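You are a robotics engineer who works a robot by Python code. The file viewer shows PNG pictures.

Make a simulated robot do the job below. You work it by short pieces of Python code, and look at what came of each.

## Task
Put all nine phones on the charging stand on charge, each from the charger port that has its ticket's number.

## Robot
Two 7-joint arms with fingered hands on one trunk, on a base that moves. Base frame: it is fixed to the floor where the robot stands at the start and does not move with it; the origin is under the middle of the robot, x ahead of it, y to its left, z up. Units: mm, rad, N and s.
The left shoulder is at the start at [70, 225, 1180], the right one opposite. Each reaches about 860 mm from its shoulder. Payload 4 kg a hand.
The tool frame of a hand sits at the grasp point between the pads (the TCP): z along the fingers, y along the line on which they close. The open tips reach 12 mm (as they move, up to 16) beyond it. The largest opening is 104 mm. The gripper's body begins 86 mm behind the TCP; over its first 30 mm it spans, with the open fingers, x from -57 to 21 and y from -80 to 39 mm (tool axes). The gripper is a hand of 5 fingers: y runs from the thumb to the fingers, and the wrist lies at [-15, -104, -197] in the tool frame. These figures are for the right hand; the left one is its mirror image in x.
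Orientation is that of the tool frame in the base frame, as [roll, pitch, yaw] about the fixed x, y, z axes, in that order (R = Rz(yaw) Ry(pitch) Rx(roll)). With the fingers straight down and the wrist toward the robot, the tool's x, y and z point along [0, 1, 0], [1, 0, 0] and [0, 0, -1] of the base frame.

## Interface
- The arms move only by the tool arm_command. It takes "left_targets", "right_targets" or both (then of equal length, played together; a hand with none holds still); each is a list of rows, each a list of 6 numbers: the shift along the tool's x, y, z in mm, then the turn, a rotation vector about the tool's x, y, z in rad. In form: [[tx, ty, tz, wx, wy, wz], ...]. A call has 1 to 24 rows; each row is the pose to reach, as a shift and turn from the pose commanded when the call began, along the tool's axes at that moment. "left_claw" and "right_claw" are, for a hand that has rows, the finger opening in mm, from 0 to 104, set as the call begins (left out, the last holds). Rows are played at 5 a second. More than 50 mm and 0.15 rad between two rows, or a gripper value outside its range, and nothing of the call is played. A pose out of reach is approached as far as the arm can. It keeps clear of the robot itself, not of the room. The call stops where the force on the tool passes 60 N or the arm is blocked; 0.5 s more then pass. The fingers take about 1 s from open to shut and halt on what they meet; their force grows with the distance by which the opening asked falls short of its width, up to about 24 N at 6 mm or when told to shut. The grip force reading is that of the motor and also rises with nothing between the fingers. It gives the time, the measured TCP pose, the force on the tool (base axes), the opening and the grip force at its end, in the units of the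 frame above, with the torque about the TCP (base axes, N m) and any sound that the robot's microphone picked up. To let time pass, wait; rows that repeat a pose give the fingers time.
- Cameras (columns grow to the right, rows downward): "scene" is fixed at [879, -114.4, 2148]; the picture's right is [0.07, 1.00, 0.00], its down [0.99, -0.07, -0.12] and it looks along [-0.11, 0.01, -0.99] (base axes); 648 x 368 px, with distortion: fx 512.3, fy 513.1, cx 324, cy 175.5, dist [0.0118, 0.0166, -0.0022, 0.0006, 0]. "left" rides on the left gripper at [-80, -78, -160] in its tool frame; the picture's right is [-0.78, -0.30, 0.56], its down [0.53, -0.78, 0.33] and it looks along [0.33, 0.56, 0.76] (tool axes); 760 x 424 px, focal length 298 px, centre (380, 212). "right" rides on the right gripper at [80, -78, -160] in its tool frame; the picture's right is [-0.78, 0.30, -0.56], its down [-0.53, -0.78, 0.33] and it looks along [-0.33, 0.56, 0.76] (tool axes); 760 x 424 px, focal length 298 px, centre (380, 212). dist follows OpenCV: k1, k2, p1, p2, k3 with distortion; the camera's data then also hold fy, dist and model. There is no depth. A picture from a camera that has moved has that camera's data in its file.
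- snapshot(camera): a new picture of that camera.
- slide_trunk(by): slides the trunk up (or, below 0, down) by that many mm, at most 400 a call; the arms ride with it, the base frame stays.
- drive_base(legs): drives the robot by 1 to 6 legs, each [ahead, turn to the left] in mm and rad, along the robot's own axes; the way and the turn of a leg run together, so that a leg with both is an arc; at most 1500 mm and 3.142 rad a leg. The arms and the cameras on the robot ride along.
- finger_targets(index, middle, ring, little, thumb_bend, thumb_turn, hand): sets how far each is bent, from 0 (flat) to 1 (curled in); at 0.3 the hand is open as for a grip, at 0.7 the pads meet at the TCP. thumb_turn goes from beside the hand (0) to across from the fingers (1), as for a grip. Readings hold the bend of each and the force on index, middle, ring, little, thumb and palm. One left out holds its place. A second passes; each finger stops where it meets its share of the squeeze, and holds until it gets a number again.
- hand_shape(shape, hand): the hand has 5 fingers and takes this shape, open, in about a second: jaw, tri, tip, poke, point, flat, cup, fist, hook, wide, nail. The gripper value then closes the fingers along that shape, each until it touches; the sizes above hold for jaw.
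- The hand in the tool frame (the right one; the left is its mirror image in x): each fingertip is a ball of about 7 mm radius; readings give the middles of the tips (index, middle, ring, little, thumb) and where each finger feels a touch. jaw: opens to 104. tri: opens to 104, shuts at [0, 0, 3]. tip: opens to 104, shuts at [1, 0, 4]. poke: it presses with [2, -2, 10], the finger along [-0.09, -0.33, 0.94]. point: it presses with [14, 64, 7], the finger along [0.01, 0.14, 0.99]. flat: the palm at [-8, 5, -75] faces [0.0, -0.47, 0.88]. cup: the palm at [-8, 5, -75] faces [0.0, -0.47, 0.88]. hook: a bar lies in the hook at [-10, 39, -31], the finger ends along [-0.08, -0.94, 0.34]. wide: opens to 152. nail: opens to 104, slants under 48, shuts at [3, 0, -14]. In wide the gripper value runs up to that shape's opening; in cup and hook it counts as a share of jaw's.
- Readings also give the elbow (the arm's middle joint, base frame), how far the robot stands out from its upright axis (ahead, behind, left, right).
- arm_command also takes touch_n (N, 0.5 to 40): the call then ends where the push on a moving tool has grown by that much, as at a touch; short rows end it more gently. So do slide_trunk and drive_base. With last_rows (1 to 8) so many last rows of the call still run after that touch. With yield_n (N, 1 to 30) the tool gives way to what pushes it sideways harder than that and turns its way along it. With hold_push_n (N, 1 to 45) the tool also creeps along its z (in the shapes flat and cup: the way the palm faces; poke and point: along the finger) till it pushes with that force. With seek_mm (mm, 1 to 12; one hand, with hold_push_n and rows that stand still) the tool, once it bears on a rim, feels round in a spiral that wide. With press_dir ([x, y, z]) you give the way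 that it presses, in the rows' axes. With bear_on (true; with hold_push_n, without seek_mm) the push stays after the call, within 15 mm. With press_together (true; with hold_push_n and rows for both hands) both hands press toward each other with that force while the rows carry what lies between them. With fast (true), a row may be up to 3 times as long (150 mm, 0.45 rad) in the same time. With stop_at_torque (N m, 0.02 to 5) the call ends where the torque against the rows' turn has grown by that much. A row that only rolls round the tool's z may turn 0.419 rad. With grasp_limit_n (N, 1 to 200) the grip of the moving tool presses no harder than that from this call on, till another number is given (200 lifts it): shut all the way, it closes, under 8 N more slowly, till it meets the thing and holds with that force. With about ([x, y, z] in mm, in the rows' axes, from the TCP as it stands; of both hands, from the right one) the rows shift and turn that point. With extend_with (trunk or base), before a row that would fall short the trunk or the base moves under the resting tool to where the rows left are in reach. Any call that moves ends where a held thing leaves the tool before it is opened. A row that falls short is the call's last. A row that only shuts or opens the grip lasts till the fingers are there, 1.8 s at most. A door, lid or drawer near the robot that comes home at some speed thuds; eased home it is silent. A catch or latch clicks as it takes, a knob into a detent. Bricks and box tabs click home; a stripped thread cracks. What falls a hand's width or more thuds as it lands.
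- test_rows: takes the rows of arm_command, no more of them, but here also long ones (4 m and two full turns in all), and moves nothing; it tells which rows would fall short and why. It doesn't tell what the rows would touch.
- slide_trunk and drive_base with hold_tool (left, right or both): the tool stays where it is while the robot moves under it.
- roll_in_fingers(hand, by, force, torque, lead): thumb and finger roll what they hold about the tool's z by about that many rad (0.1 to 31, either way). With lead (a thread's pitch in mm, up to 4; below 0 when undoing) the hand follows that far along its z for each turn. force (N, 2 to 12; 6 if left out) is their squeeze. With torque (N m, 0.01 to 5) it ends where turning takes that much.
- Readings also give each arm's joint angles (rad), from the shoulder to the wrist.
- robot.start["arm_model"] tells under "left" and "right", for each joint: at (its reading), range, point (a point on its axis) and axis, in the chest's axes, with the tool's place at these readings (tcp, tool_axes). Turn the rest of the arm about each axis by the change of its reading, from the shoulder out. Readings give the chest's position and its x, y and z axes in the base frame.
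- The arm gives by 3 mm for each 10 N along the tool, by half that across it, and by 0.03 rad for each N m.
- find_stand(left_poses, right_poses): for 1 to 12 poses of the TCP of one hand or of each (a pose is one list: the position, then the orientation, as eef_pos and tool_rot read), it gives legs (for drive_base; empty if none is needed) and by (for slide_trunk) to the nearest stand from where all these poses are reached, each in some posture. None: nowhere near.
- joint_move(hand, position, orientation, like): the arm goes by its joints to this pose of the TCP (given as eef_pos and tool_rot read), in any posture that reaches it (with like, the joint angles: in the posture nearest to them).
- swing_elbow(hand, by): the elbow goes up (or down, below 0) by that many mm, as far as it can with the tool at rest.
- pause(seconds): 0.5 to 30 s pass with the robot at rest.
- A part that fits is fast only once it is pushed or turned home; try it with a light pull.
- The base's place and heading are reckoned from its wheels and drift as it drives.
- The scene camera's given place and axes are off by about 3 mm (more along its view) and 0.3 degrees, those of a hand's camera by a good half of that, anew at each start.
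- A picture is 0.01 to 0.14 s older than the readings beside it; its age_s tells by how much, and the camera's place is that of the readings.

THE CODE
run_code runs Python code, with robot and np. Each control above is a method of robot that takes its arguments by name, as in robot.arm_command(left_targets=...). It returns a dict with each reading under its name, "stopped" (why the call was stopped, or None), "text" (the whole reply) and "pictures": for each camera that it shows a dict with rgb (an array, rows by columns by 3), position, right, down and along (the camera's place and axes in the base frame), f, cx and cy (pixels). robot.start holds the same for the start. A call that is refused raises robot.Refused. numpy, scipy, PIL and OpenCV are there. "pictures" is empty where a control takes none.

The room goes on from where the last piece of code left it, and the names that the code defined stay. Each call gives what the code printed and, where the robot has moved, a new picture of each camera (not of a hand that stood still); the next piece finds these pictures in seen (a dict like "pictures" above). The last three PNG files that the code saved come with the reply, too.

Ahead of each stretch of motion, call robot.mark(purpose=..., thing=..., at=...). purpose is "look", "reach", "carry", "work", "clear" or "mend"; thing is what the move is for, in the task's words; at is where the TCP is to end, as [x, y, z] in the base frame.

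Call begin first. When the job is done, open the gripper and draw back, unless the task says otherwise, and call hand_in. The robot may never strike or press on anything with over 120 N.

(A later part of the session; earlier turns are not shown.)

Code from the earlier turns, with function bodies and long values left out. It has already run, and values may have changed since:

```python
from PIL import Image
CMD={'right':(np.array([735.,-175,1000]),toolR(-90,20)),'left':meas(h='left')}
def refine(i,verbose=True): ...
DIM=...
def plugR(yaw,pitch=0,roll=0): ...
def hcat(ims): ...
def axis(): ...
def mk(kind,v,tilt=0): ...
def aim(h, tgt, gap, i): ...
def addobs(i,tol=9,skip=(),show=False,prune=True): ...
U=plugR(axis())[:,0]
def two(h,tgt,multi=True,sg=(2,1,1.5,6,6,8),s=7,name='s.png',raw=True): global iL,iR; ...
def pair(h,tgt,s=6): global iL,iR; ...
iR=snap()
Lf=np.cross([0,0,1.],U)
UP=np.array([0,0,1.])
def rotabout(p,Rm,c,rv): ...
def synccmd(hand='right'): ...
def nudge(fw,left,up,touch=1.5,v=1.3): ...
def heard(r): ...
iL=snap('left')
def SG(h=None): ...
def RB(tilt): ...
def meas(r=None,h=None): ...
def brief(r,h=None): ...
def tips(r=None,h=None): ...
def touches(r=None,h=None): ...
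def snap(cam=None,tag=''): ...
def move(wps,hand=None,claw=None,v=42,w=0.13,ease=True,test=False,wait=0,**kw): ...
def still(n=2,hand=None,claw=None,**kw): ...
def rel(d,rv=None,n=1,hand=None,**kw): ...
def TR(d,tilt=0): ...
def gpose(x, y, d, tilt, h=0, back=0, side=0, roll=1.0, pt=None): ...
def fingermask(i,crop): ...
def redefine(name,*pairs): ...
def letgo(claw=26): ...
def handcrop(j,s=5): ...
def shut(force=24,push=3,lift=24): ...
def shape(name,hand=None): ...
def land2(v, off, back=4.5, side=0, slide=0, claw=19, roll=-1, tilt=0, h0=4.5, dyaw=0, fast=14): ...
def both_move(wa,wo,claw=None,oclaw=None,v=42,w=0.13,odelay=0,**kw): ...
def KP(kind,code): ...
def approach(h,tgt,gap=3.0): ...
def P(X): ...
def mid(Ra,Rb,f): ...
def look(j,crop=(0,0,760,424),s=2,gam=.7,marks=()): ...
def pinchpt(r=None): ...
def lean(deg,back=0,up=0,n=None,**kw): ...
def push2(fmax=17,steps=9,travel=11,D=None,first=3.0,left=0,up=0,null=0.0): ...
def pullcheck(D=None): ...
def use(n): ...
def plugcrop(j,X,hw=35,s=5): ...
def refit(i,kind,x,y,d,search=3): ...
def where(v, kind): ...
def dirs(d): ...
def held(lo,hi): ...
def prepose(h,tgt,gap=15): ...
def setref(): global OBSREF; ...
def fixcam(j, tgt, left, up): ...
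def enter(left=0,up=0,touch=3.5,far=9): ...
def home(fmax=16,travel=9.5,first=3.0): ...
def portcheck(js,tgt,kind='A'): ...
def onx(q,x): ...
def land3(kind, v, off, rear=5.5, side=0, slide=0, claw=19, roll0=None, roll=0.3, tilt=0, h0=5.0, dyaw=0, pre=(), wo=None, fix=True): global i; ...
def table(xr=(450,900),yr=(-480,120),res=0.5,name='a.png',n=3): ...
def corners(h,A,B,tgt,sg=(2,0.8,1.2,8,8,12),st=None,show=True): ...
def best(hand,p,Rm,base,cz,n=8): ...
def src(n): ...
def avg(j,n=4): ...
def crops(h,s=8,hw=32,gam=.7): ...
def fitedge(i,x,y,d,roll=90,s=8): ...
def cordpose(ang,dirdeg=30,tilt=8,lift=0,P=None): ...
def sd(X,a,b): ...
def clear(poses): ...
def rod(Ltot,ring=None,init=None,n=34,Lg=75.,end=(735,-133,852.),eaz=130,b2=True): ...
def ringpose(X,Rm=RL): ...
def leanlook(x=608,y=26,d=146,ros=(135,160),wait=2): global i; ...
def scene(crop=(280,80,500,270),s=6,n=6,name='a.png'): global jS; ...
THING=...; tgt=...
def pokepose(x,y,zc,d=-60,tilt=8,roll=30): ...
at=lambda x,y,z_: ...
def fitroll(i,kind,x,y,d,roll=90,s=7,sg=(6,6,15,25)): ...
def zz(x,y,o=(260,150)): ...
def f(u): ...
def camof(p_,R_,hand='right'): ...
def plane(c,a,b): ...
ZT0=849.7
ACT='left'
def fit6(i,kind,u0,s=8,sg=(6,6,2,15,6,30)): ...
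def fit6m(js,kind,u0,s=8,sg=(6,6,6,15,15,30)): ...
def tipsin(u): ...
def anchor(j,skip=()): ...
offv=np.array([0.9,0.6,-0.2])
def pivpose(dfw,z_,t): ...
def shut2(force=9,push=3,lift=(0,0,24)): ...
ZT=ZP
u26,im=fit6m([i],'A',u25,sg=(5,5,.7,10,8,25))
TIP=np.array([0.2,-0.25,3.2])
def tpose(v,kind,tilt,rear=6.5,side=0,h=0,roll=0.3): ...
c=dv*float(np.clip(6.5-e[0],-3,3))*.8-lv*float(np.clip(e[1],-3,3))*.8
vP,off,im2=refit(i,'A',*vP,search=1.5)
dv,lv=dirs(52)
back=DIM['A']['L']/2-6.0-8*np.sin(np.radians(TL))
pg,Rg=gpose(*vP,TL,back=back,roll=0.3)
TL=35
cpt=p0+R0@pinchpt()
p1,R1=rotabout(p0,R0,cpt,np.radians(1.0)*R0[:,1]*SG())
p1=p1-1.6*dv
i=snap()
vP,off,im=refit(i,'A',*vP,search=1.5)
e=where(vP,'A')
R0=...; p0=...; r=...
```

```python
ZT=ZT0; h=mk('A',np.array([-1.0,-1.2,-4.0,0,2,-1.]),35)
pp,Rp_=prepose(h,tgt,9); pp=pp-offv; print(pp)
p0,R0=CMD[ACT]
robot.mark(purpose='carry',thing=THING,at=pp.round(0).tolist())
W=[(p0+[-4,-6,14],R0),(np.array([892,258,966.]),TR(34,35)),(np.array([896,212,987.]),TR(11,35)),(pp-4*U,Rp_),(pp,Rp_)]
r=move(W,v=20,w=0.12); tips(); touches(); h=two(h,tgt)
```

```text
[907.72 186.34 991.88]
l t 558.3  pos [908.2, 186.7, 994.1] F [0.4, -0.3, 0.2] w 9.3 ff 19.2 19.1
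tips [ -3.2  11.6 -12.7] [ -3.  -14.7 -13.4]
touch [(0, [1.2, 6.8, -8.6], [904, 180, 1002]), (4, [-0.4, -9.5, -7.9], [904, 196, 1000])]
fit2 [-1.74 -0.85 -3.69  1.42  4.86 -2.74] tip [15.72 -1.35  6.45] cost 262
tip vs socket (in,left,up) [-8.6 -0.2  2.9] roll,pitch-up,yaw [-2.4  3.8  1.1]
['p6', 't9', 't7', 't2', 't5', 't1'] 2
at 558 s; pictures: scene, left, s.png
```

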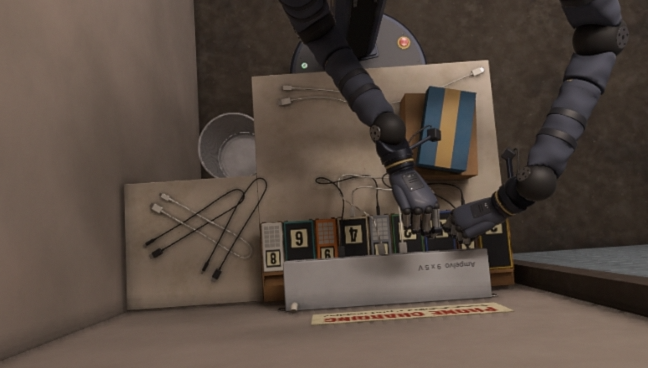

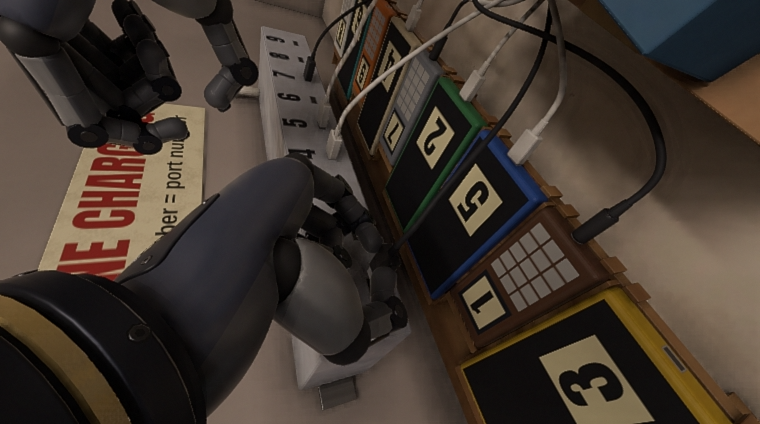

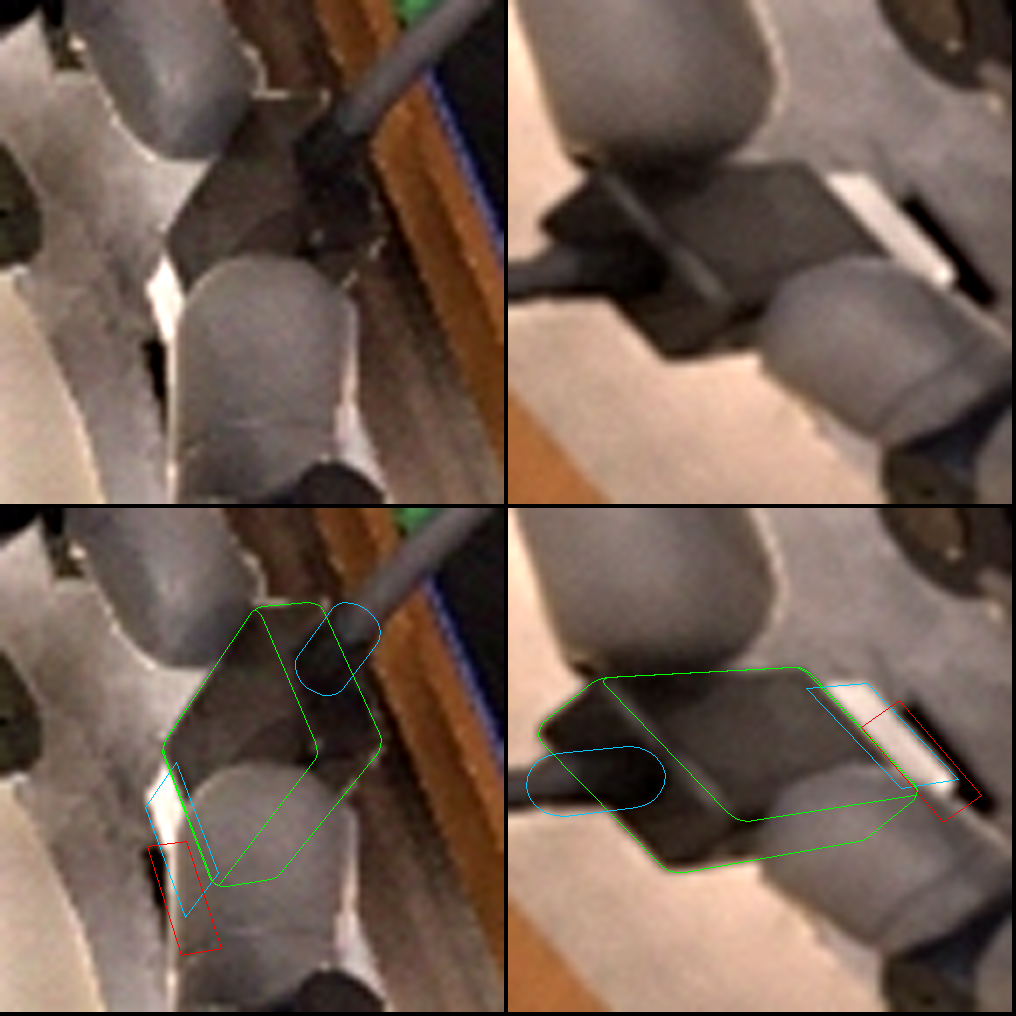

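```python
hq=dict(h); hq['R']=RB(34)@plugR(h['v'][3]*.7,0,h['v'][5]*.8)
robot.mark(purpose='work',thing=THING+' into port 1',at=[924,187,991])
p_,R_=aim(hq,tgt+[0,0.0,0.6],2.8,iR); print(p_-CMD[ACT][0])
r=move([(p_-2.5*U,R_),(p_,R_)],v=6,w=0.07,touch_n=2.5); tips(); touches(); pair(h,tgt)
```

```text
[ 5.84  0.43 -2.34]
l t 559.1  pos [914.3, 187.8, 988.4] F [0.0, -0.8, -0.5] w 9.3 ff 19.3 19.1
tips [ -3.2  11.6 -12.7] [ -3.  -14.7 -13.4]
touch [(0, [0.8, 7.1, -8.0], [910, 180, 995]), (4, [0.5, -8.8, -8.0], [910, 196, 996])]
tool [913.71 188.32 990.34] cmd [913.56 186.78 989.55]
tip vs socket (in,left,up) [-4.4  1.2 -0.8] roll,pitch-up,yaw [-0.4  3.4  0.3]
at 559 s; pictures: scene, left, s.png
```

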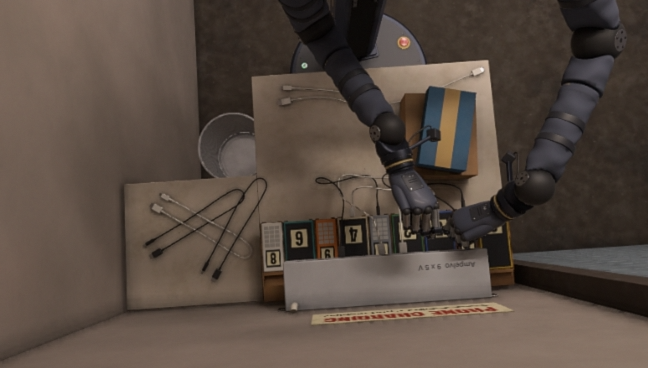

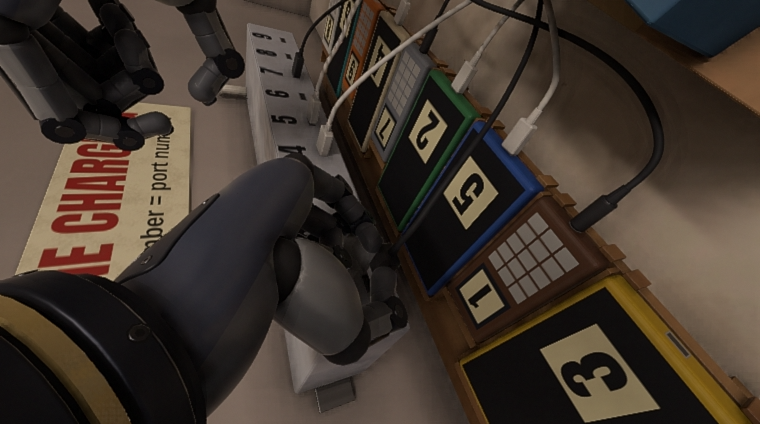

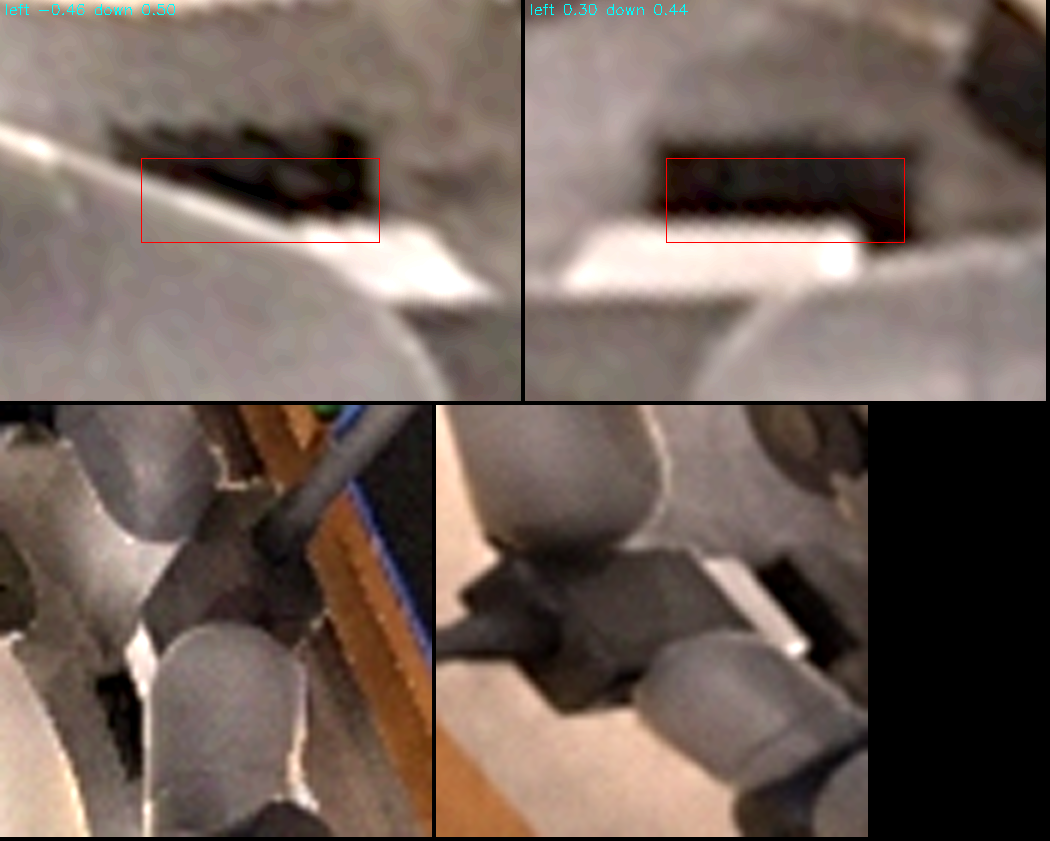

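```python
r=nudge(5.0,-0.4,0.3,touch=2.0,v=2.5); pair(h,tgt)
```

```text
l t 560.1  pos [919.2, 186.7, 990.9] F [0.2, -0.6, -0.5] w 9.3 ff 19.3 19.0
tips [ -3.2  11.6 -12.7] [ -3.  -14.7 -13.4]
tool [919.56 186.83 990.63] cmd [918.56 186.35 989.85]
tip vs socket (in,left,up) [ 1.5 -0.3 -0.5] roll,pitch-up,yaw [-0.6  3.4  0.2]
at 560 s; pictures: scene, left, s.png
```

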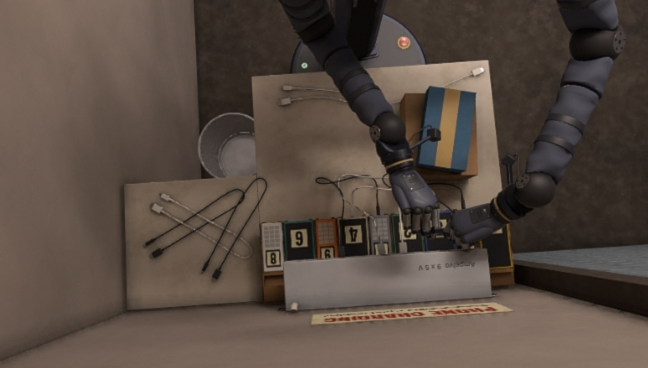

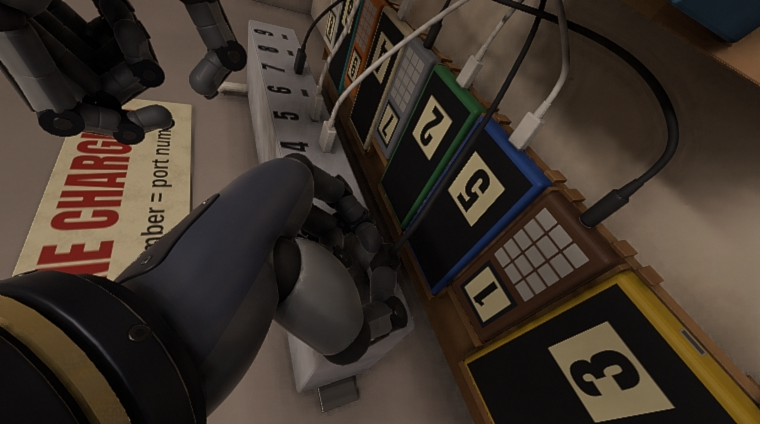

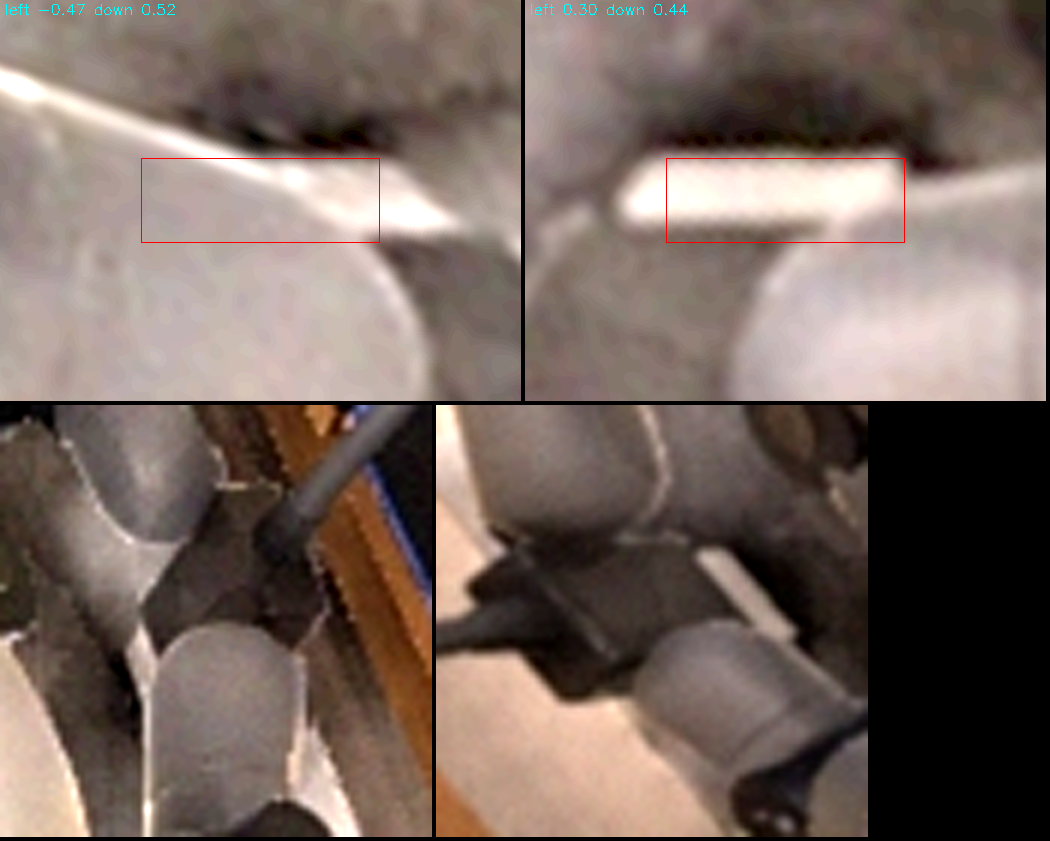

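```python
r=enter(0.15,-0.55,touch=3.0,far=8); touches(); pair(h,tgt)
```

```text
l t 561.8 stopped in row 6 touch pos [922.9, 187.2, 989.2] F [-0.1, 0.1, -0.3] w 9.0 ff 19.2 19.2
tips [ -3.2  11.6 -12.7] [ -3.  -14.7 -13.4]
in 3.7
touch [(0, [1.5, 7.3, -7.2], [920, 180, 996]), (4, [0.0, -9.4, -8.1], [919, 196, 996])]
tool [922.4  187.19 989.9 ] cmd [922.89 186.49 989.3 ]
tip vs socket (in,left,up) [ 4.3  0.1 -1.2] roll,pitch-up,yaw [-0.6  3.5  0.2]
at 562 s; pictures: scene, s.png
```

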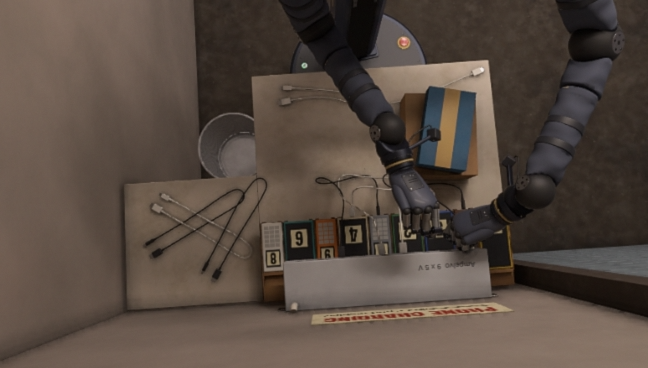

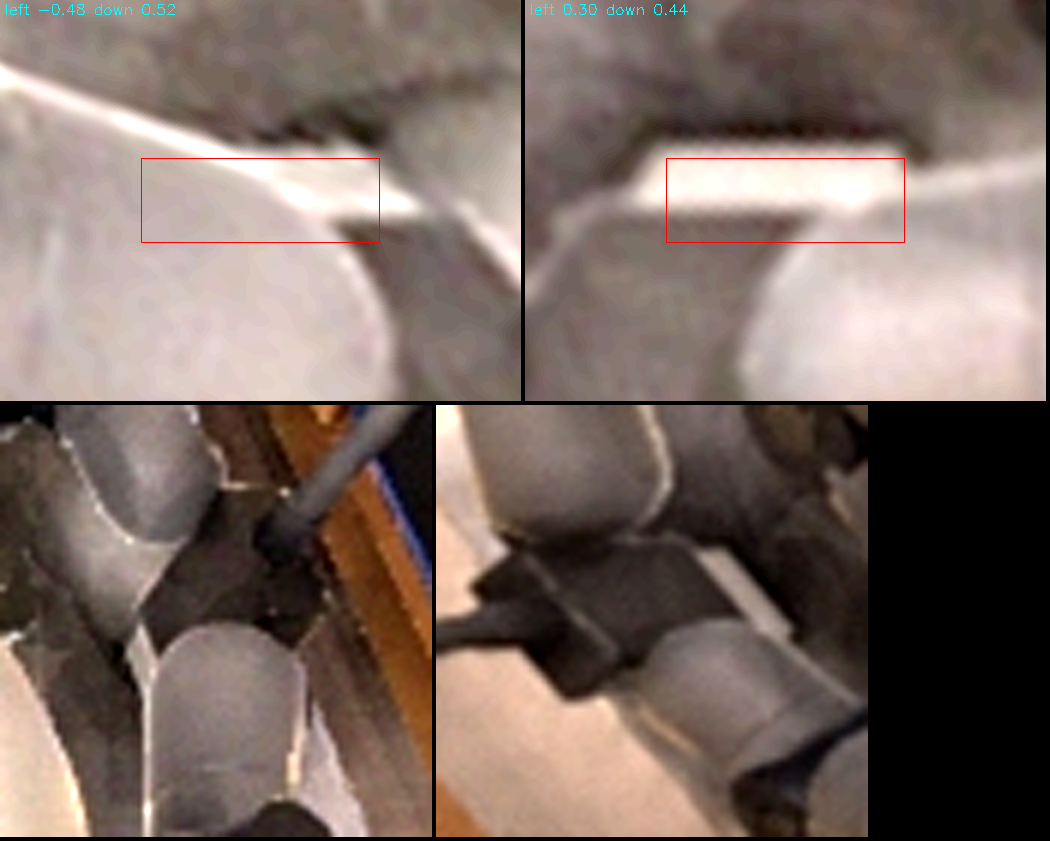

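```python
CMD[ACT]=(synccmd(ACT),meas(None,ACT)[1])
got=push2(fmax=6,steps=3,travel=6,first=2.2); pair(h,tgt)
```

```text
cmd-meas [-1.3  0.1  0.8] my cmd-meas [-0.  -0.7  0.1]
l t 562.2  pos [923.1, 187.2, 989.1] F [-4.1, 0.3, -1.0] w 9.4 ff 19.7 19.9
l t 562.5  pos [923.3, 187.2, 989.0] F [-4.2, -1.1, 0.0] w 9.4 ff 20.4 19.4
l t 563.0  pos [922.7, 186.3, 990.1] F [-6.3, 0.3, 0.0] w 9.4 ff 20.1 20.2
travel -0.2
tips [ -3.2  11.6 -12.7] [ -3.  -14.7 -13.4]
touch [(0, [0.7, 6.5, -8.0], [919, 180, 997]), (4, [0.5, -9.1, -7.6], [919, 195, 997])]
tool [923.75 186.88 990.4 ] cmd [926.05 187.29 990.  ]
tip vs socket (in,left,up) [ 5.7 -0.2 -0.7] roll,pitch-up,yaw [-0.5  3.3  0.3]
at 563 s; pictures: scene, t.png, s.png
```

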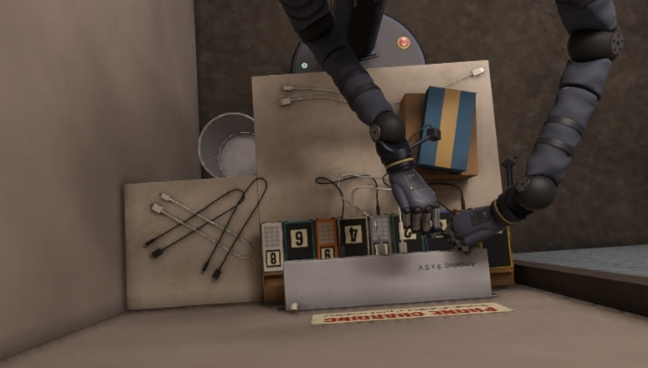

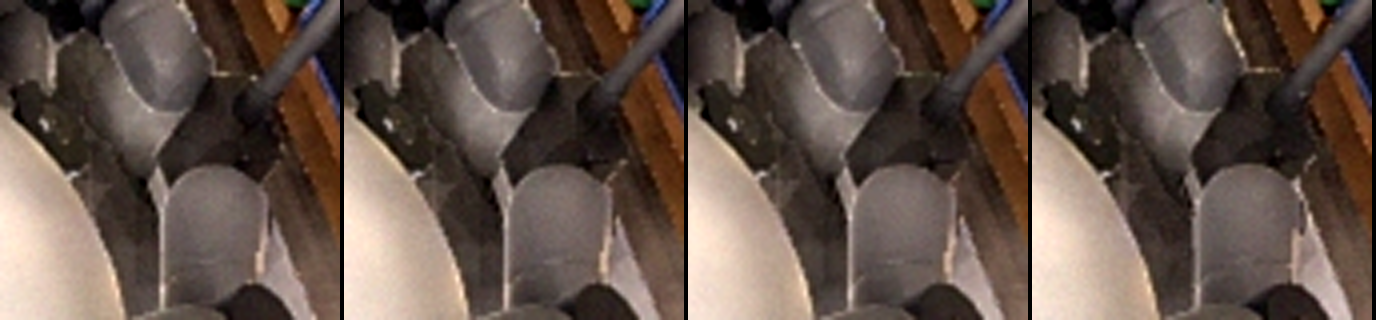

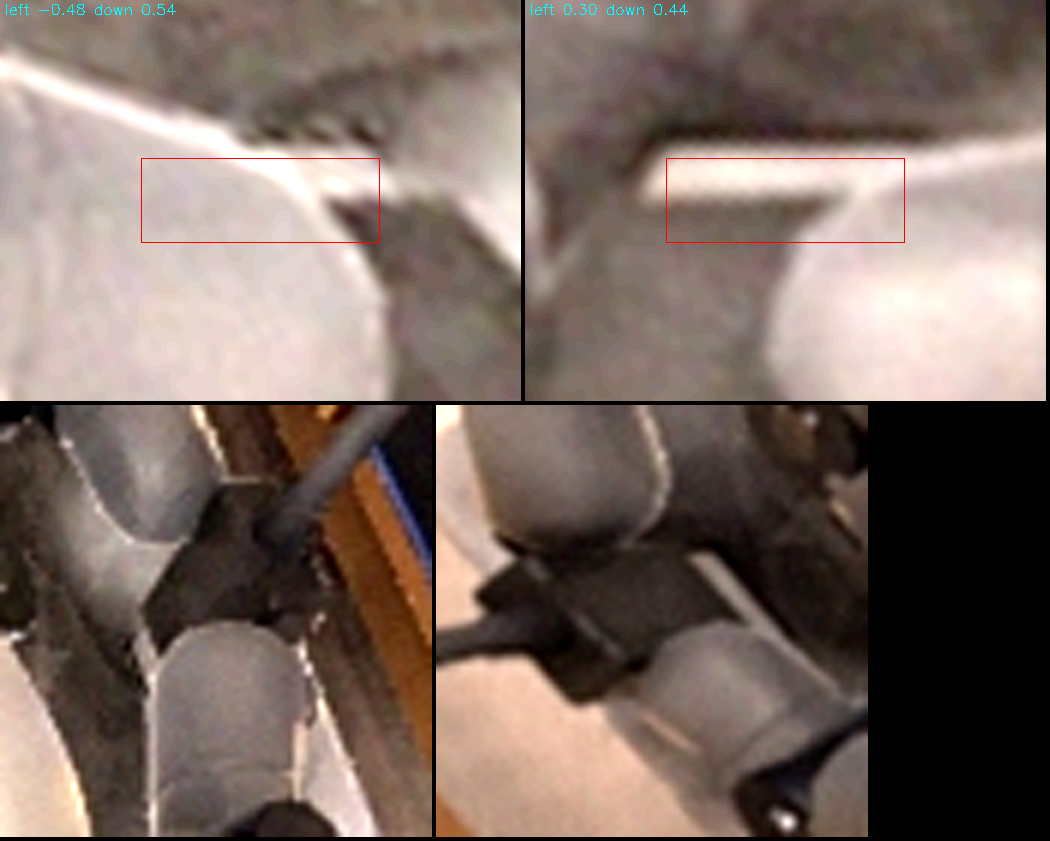

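```python
got=push2(fmax=14,steps=5,travel=8,first=1.6); pair(h,tgt)
```

```text
l t 563.7  pos [923.1, 186.2, 990.1] F [-8.0, 0.4, -0.4] w 9.5 ff 20.4 20.8
l t 564.0  pos [923.8, 186.0, 989.7] F [-10.1, -1.1, -0.5] w 9.5 ff 21.3 21.0 [21.3, 0.0, 0.6, 0.1, 21.0, 0.0]
l t 564.4  pos [924.2, 185.9, 989.7] F [-14.7, -0.3, 0.5] w 9.6 ff 21.6 21.8 [21.6, 0.0, 6.0, 0.0, 21.8, 0.0]
travel 1.5
tips [ -3.2  11.6 -12.7] [ -3.  -14.4 -15. ]
touch [(0, [1.1, 7.2, -7.9], [921, 179, 997]), (2, [33.1, 7.9, -39.3], [930, 176, 1040]), (4, [-0.1, -9.1, -8.3], [920, 195, 997])]
tool [925.17 186.78 990.15] cmd [932.22 187.26 990.  ]
tip vs socket (in,left,up) [ 7.1 -0.4 -1. ] roll,pitch-up,yaw [-0.5  3.4  0.1]
at 564 s; pictures: scene, t.png, s.png
```

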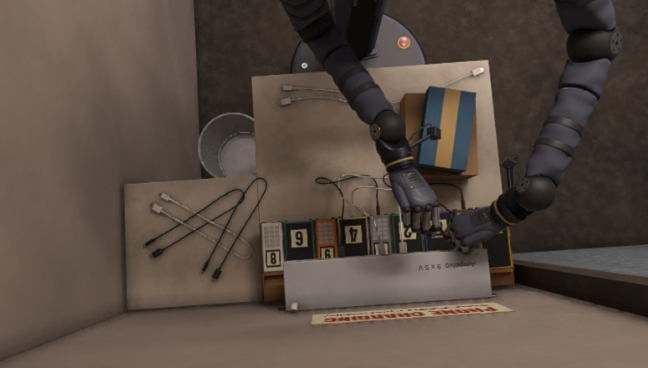

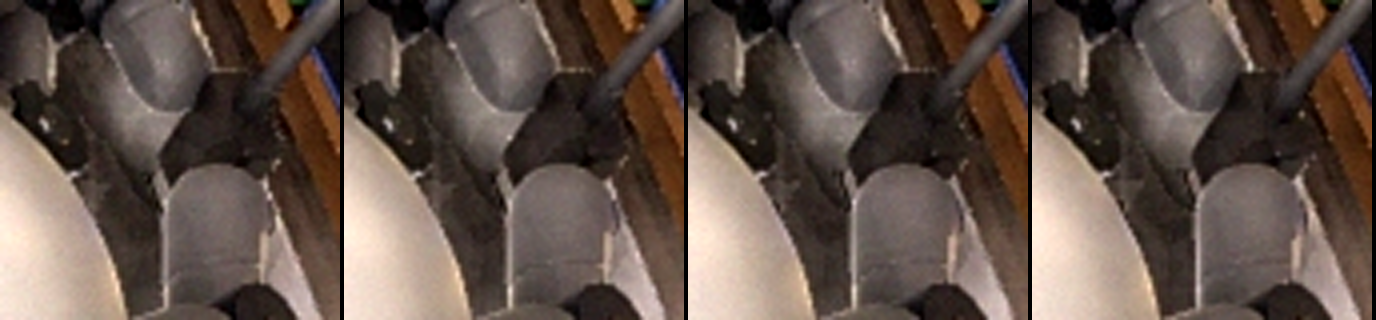

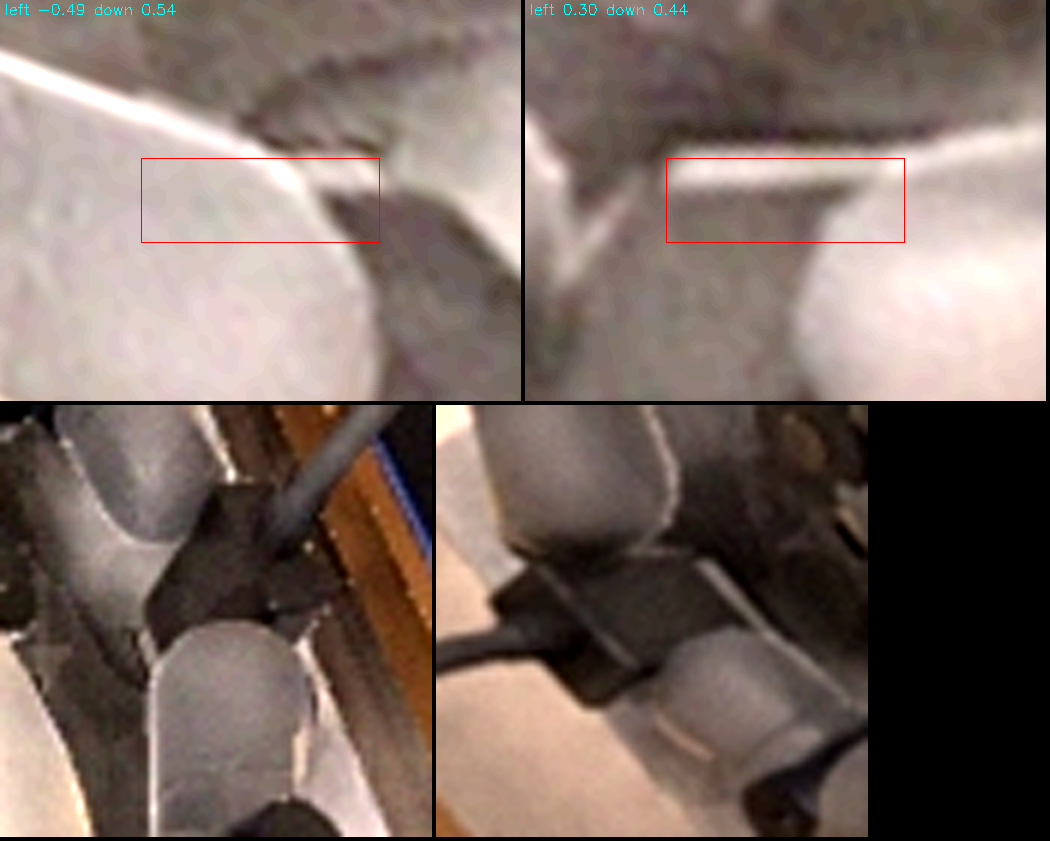

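```python
p0,R0=CMD[ACT]
r=rel(-8.0*U,n=2); tips(); touches()
r=still(1,claw=17,grasp_limit_n=24); tips(); touches()
p0,R0=CMD[ACT]; cpt=p0+R0@pinchpt(); p1,R1=rotabout(p0,R0,cpt,-np.radians(5)*R0[:,1]*SG()); p1=p1-3.2*U-2.0*UP
r=move([(p1,R1)],v=3,w=0.05); touches(); pair(h,tgt)
```

```text
l t 565.3  pos [923.7, 186.3, 989.4] F [0.4, 0.1, 0.6] w 9.3 ff 18.7 19.3
tips [ -3.2  11.6 -12.7] [ -2.9 -14.4 -13.7]
touch [(0, [1.1, 7.2, -8.3], [920, 179, 997]), (2, [35.3, 17.4, -31.7], [935, 167, 1035]), (4, [-0.5, -9.1, -7.6], [919, 195, 996])]
l t 566.3  pos [924.5, 186.4, 989.6] F [-0.5, -1.3, 0.1] w 16.6 ff 0.1 0.0
tips [ -5.1  15.5 -13.2] [ -3.1 -18.  -13.6]
touch None
l t 567.4  pos [921.1, 187.1, 989.4] F [1.5, 0.8, 0.0] w 16.7 ff 0.1 0.1
touch None
tool [921.67 188.09 989.95] cmd [921.75 187.27 988.97]
tip vs socket (in,left,up) [3.2 1.  0.3] roll,pitch-up,yaw [-0.8  8.5  0.3]
at 567 s; pictures: scene, right, left, s.png
```

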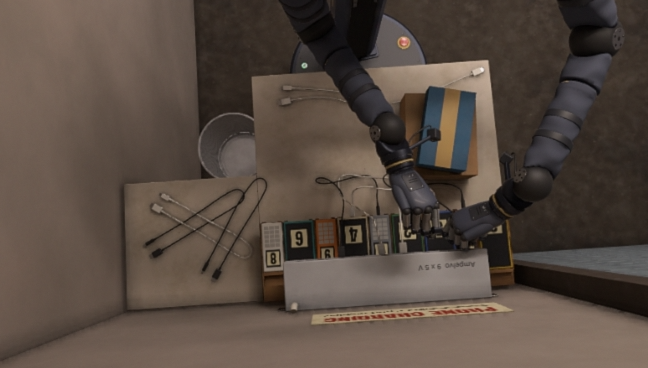

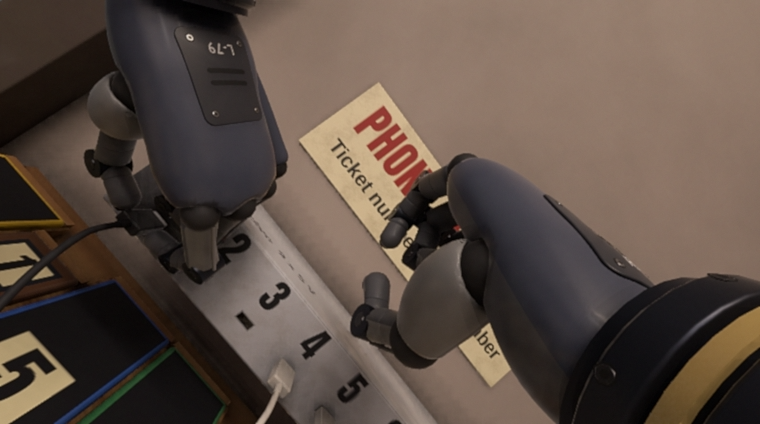

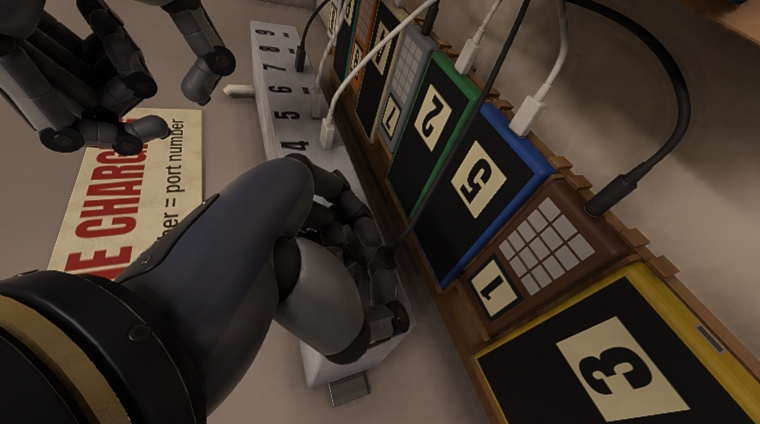

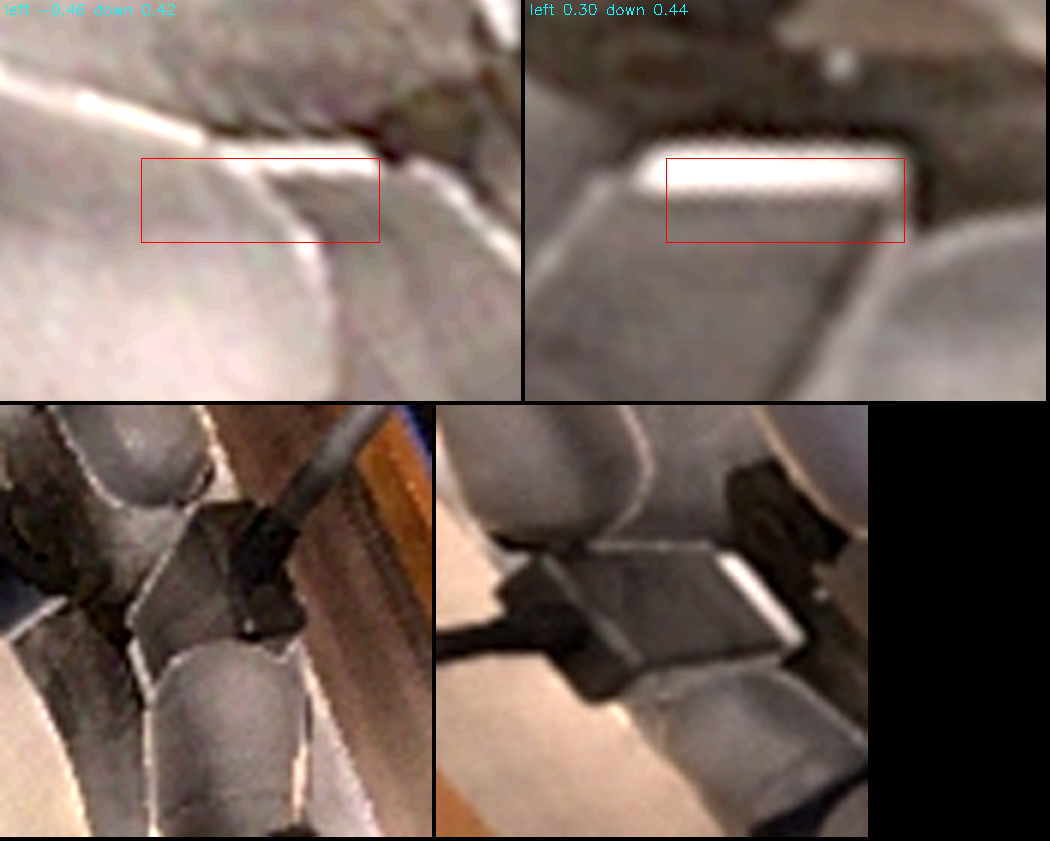

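```python
X=tgt-(8.3+11.9-3.3)*U
u27,im=fit6m([iR,iL],'A',[*X,axis(),2,0],sg=(2,.4,.6,2,3,2)); i=iR; tipsin(u27); print('depth',round((u27[:3]-tgt)@U+20.2,1))
Image.fromarray(im).save('s.png')
```

```text
fit [919.1 189.1 992.4   0.8   3.    0.5] 1162
tips in plug frame [array([ -7.9, -16.9,   6. ]), array([-8.2, 15.6,  8.3])] lowest 987.9
depth 4.5
at 567 s; pictures: s.png
```

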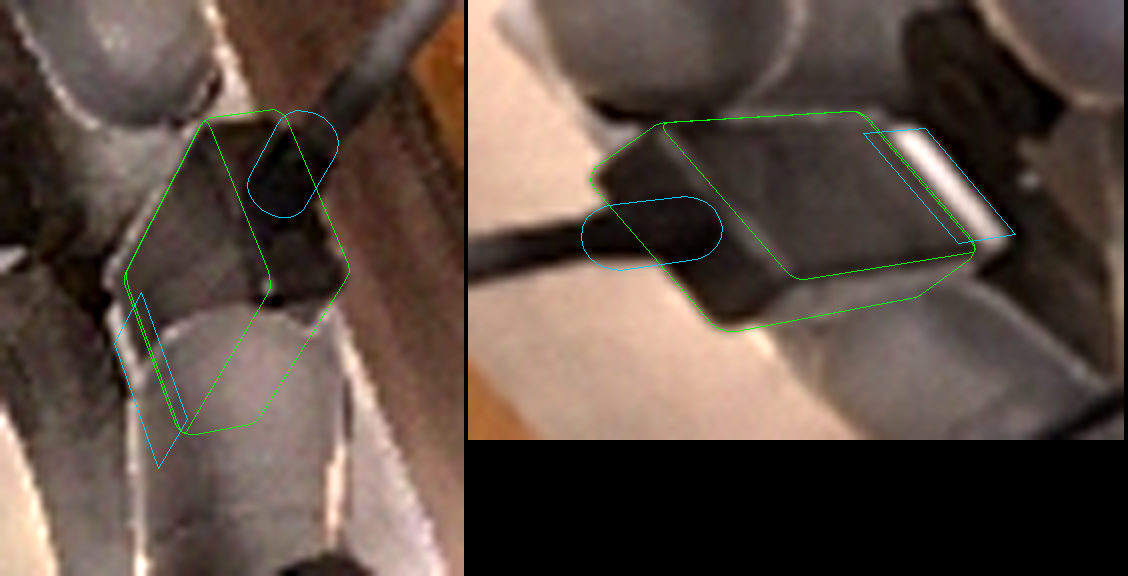

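```python
p0,R0=CMD[ACT]; cpt=p0+R0@pinchpt(); p1,R1=rotabout(p0,R0,cpt,-np.radians(2)*R0[:,1]*SG()); p1=p1+0.3*U-2.5*UP+0.3*Lf
r=move([(p1,R1)],v=3,w=0.05); r=still(2,claw=0,grasp_limit_n=24); tips(); touches()
got=push2(fmax=16,steps=6,travel=8.5,first=3.5); pair(h,tgt)
```

```text
l t 568.3  pos [923.1, 187.6, 986.7] F [-0.1, 0.1, -0.1] w 16.8 ff 0.1 0.5
l t 569.6  pos [922.3, 186.4, 986.4] F [-1.9, 0.4, 0.9] w 9.8 ff 20.6 20.7
tips [ -2.8  11.6 -13.3] [ -1.9 -13.5 -15.5]
touch [(0, [0.1, 6.9, -8.1], [917, 179, 992]), (4, [0.2, -8.4, -10.0], [916, 195, 994])]
l t 570.3  pos [922.6, 186.4, 986.3] F [-6.3, -0.8, 0.6] w 9.9 ff 21.2 21.2
l t 570.8  pos [922.3, 186.6, 986.8] F [-9.3, 1.0, 0.1] w 9.9 ff 21.8 22.7
l t 571.5  pos [924.3, 186.4, 988.2] F [-13.4, -0.2, 0.9] w 10.7 ff 23.4 23.4
l t 572.0  pos [924.7, 185.9, 986.7] F [-13.3, -0.7, 1.0] w 10.8 ff 24.7 24.2
l t 572.5  pos [925.0, 185.3, 985.9] F [-14.7, -0.1, 0.8] w 10.9 ff 24.3 24.2
l t 573.1  pos [928.2, 186.3, 987.1] F [-10.9, -1.1, 1.3] w 10.3 ff 23.4 22.8
travel 5.9
tips [ -2.5  12.4 -13.7] [ -5.1 -15.  -15.4]
touch [(0, [0.3, 6.8, -8.5], [923, 179, 993]), (2, [35.0, 16.3, -30.5], [935, 168, 1032]), (4, [-1.7, -9.4, -9.6], [921, 196, 994])]
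tool [930.83 185.79 986.82] cmd [934.91 187.47 986.86]
tip vs socket (in,left,up) [12.2 -1.4 -2.2] roll,pitch-up,yaw [-0.7 10.5 -0. ]
at 573 s; pictures: scene, left, t.png, s.png
```

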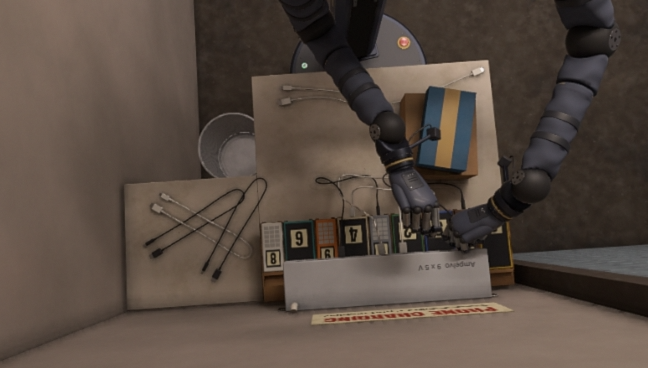

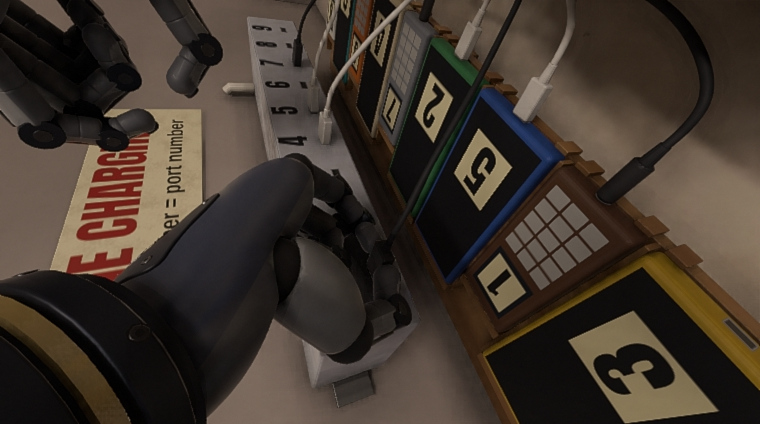

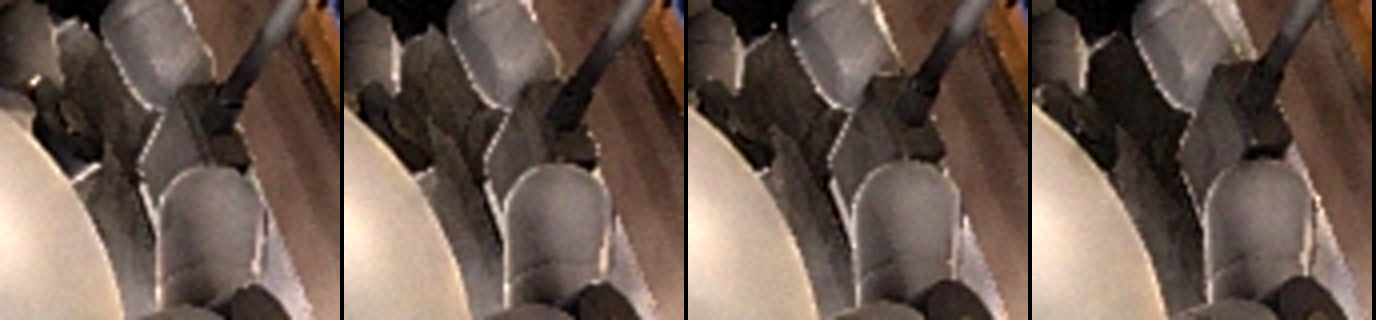

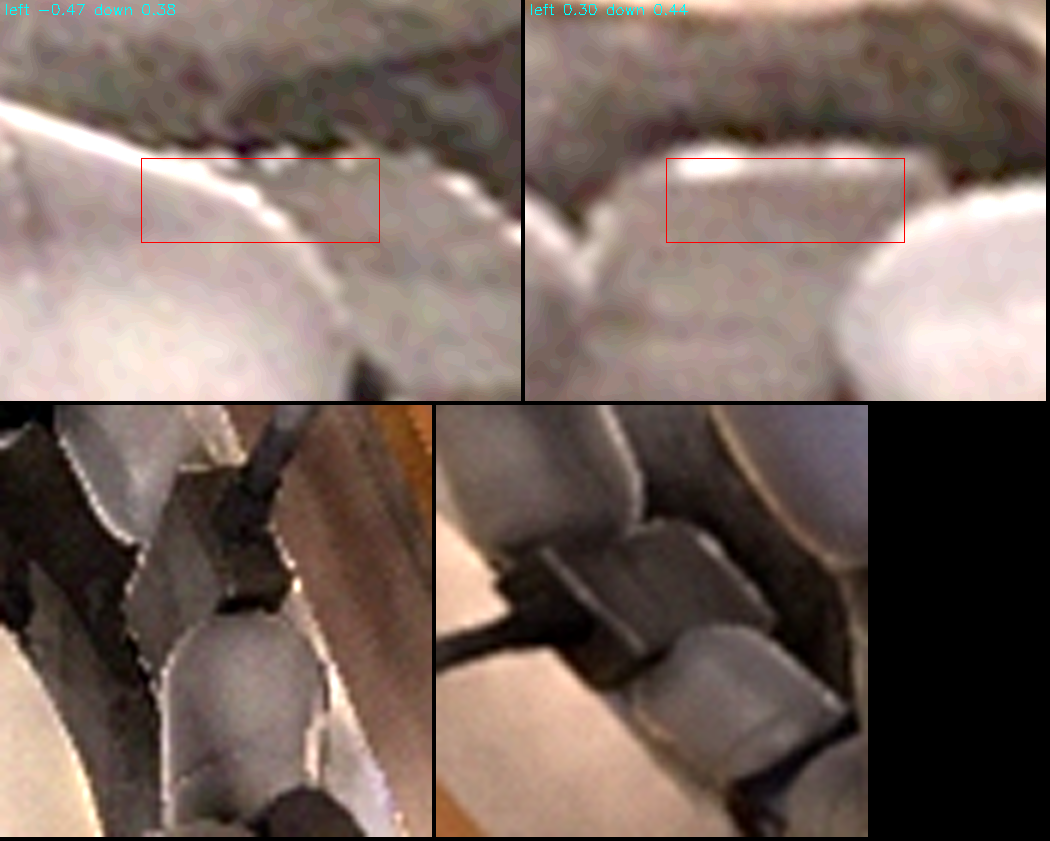

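```python
r=lean(4,up=0.6); print(heard(r)); got=bool(heard(r))
if not got: got=push2(fmax=16,steps=5,travel=4,first=1.8)
pair(h,tgt)
```

```text
l t 574.1  pos [930.2, 185.7, 987.0] F [-9.1, -1.7, 0.5] w 10.2 ff 23.0 22.4
tilt 44.2
[]
l t 574.6  pos [930.5, 185.6, 986.8] F [-13.4, 0.5, 1.0] w 10.7 ff 23.9 24.3
l t 575.0  pos [930.6, 185.7, 986.8] F [-12.8, -1.3, -0.4] w 10.7 ff 24.5 23.6
l t 575.5  pos [932.3, 185.0, 986.8] F [-12.9, -0.4, 0.2] w 11.0 ff 22.9 23.9 [22.9, 0.0, 5.2, 0.1, 23.9, 0.0]
['heard: snap'] in 2.1
travel 2.1
tips [ -4.7  11.2 -14.2] [ -4.8 -14.5 -15.4]
touch [(0, [-0.7, 6.4, -9.8], [925, 179, 993]), (2, [32.7, 10.4, -37.0], [929, 173, 1036]), (4, [-1.6, -9.7, -10.3], [924, 195, 993])]
tool [933.83 185.91 987.27] cmd [940.4  187.4  988.34]
tip vs socket (in,left,up) [14.8 -1.3 -0.7] roll,pitch-up,yaw [-0.7 14.3 -0.4]
at 576 s; pictures: scene, left, t.png, s.png
```

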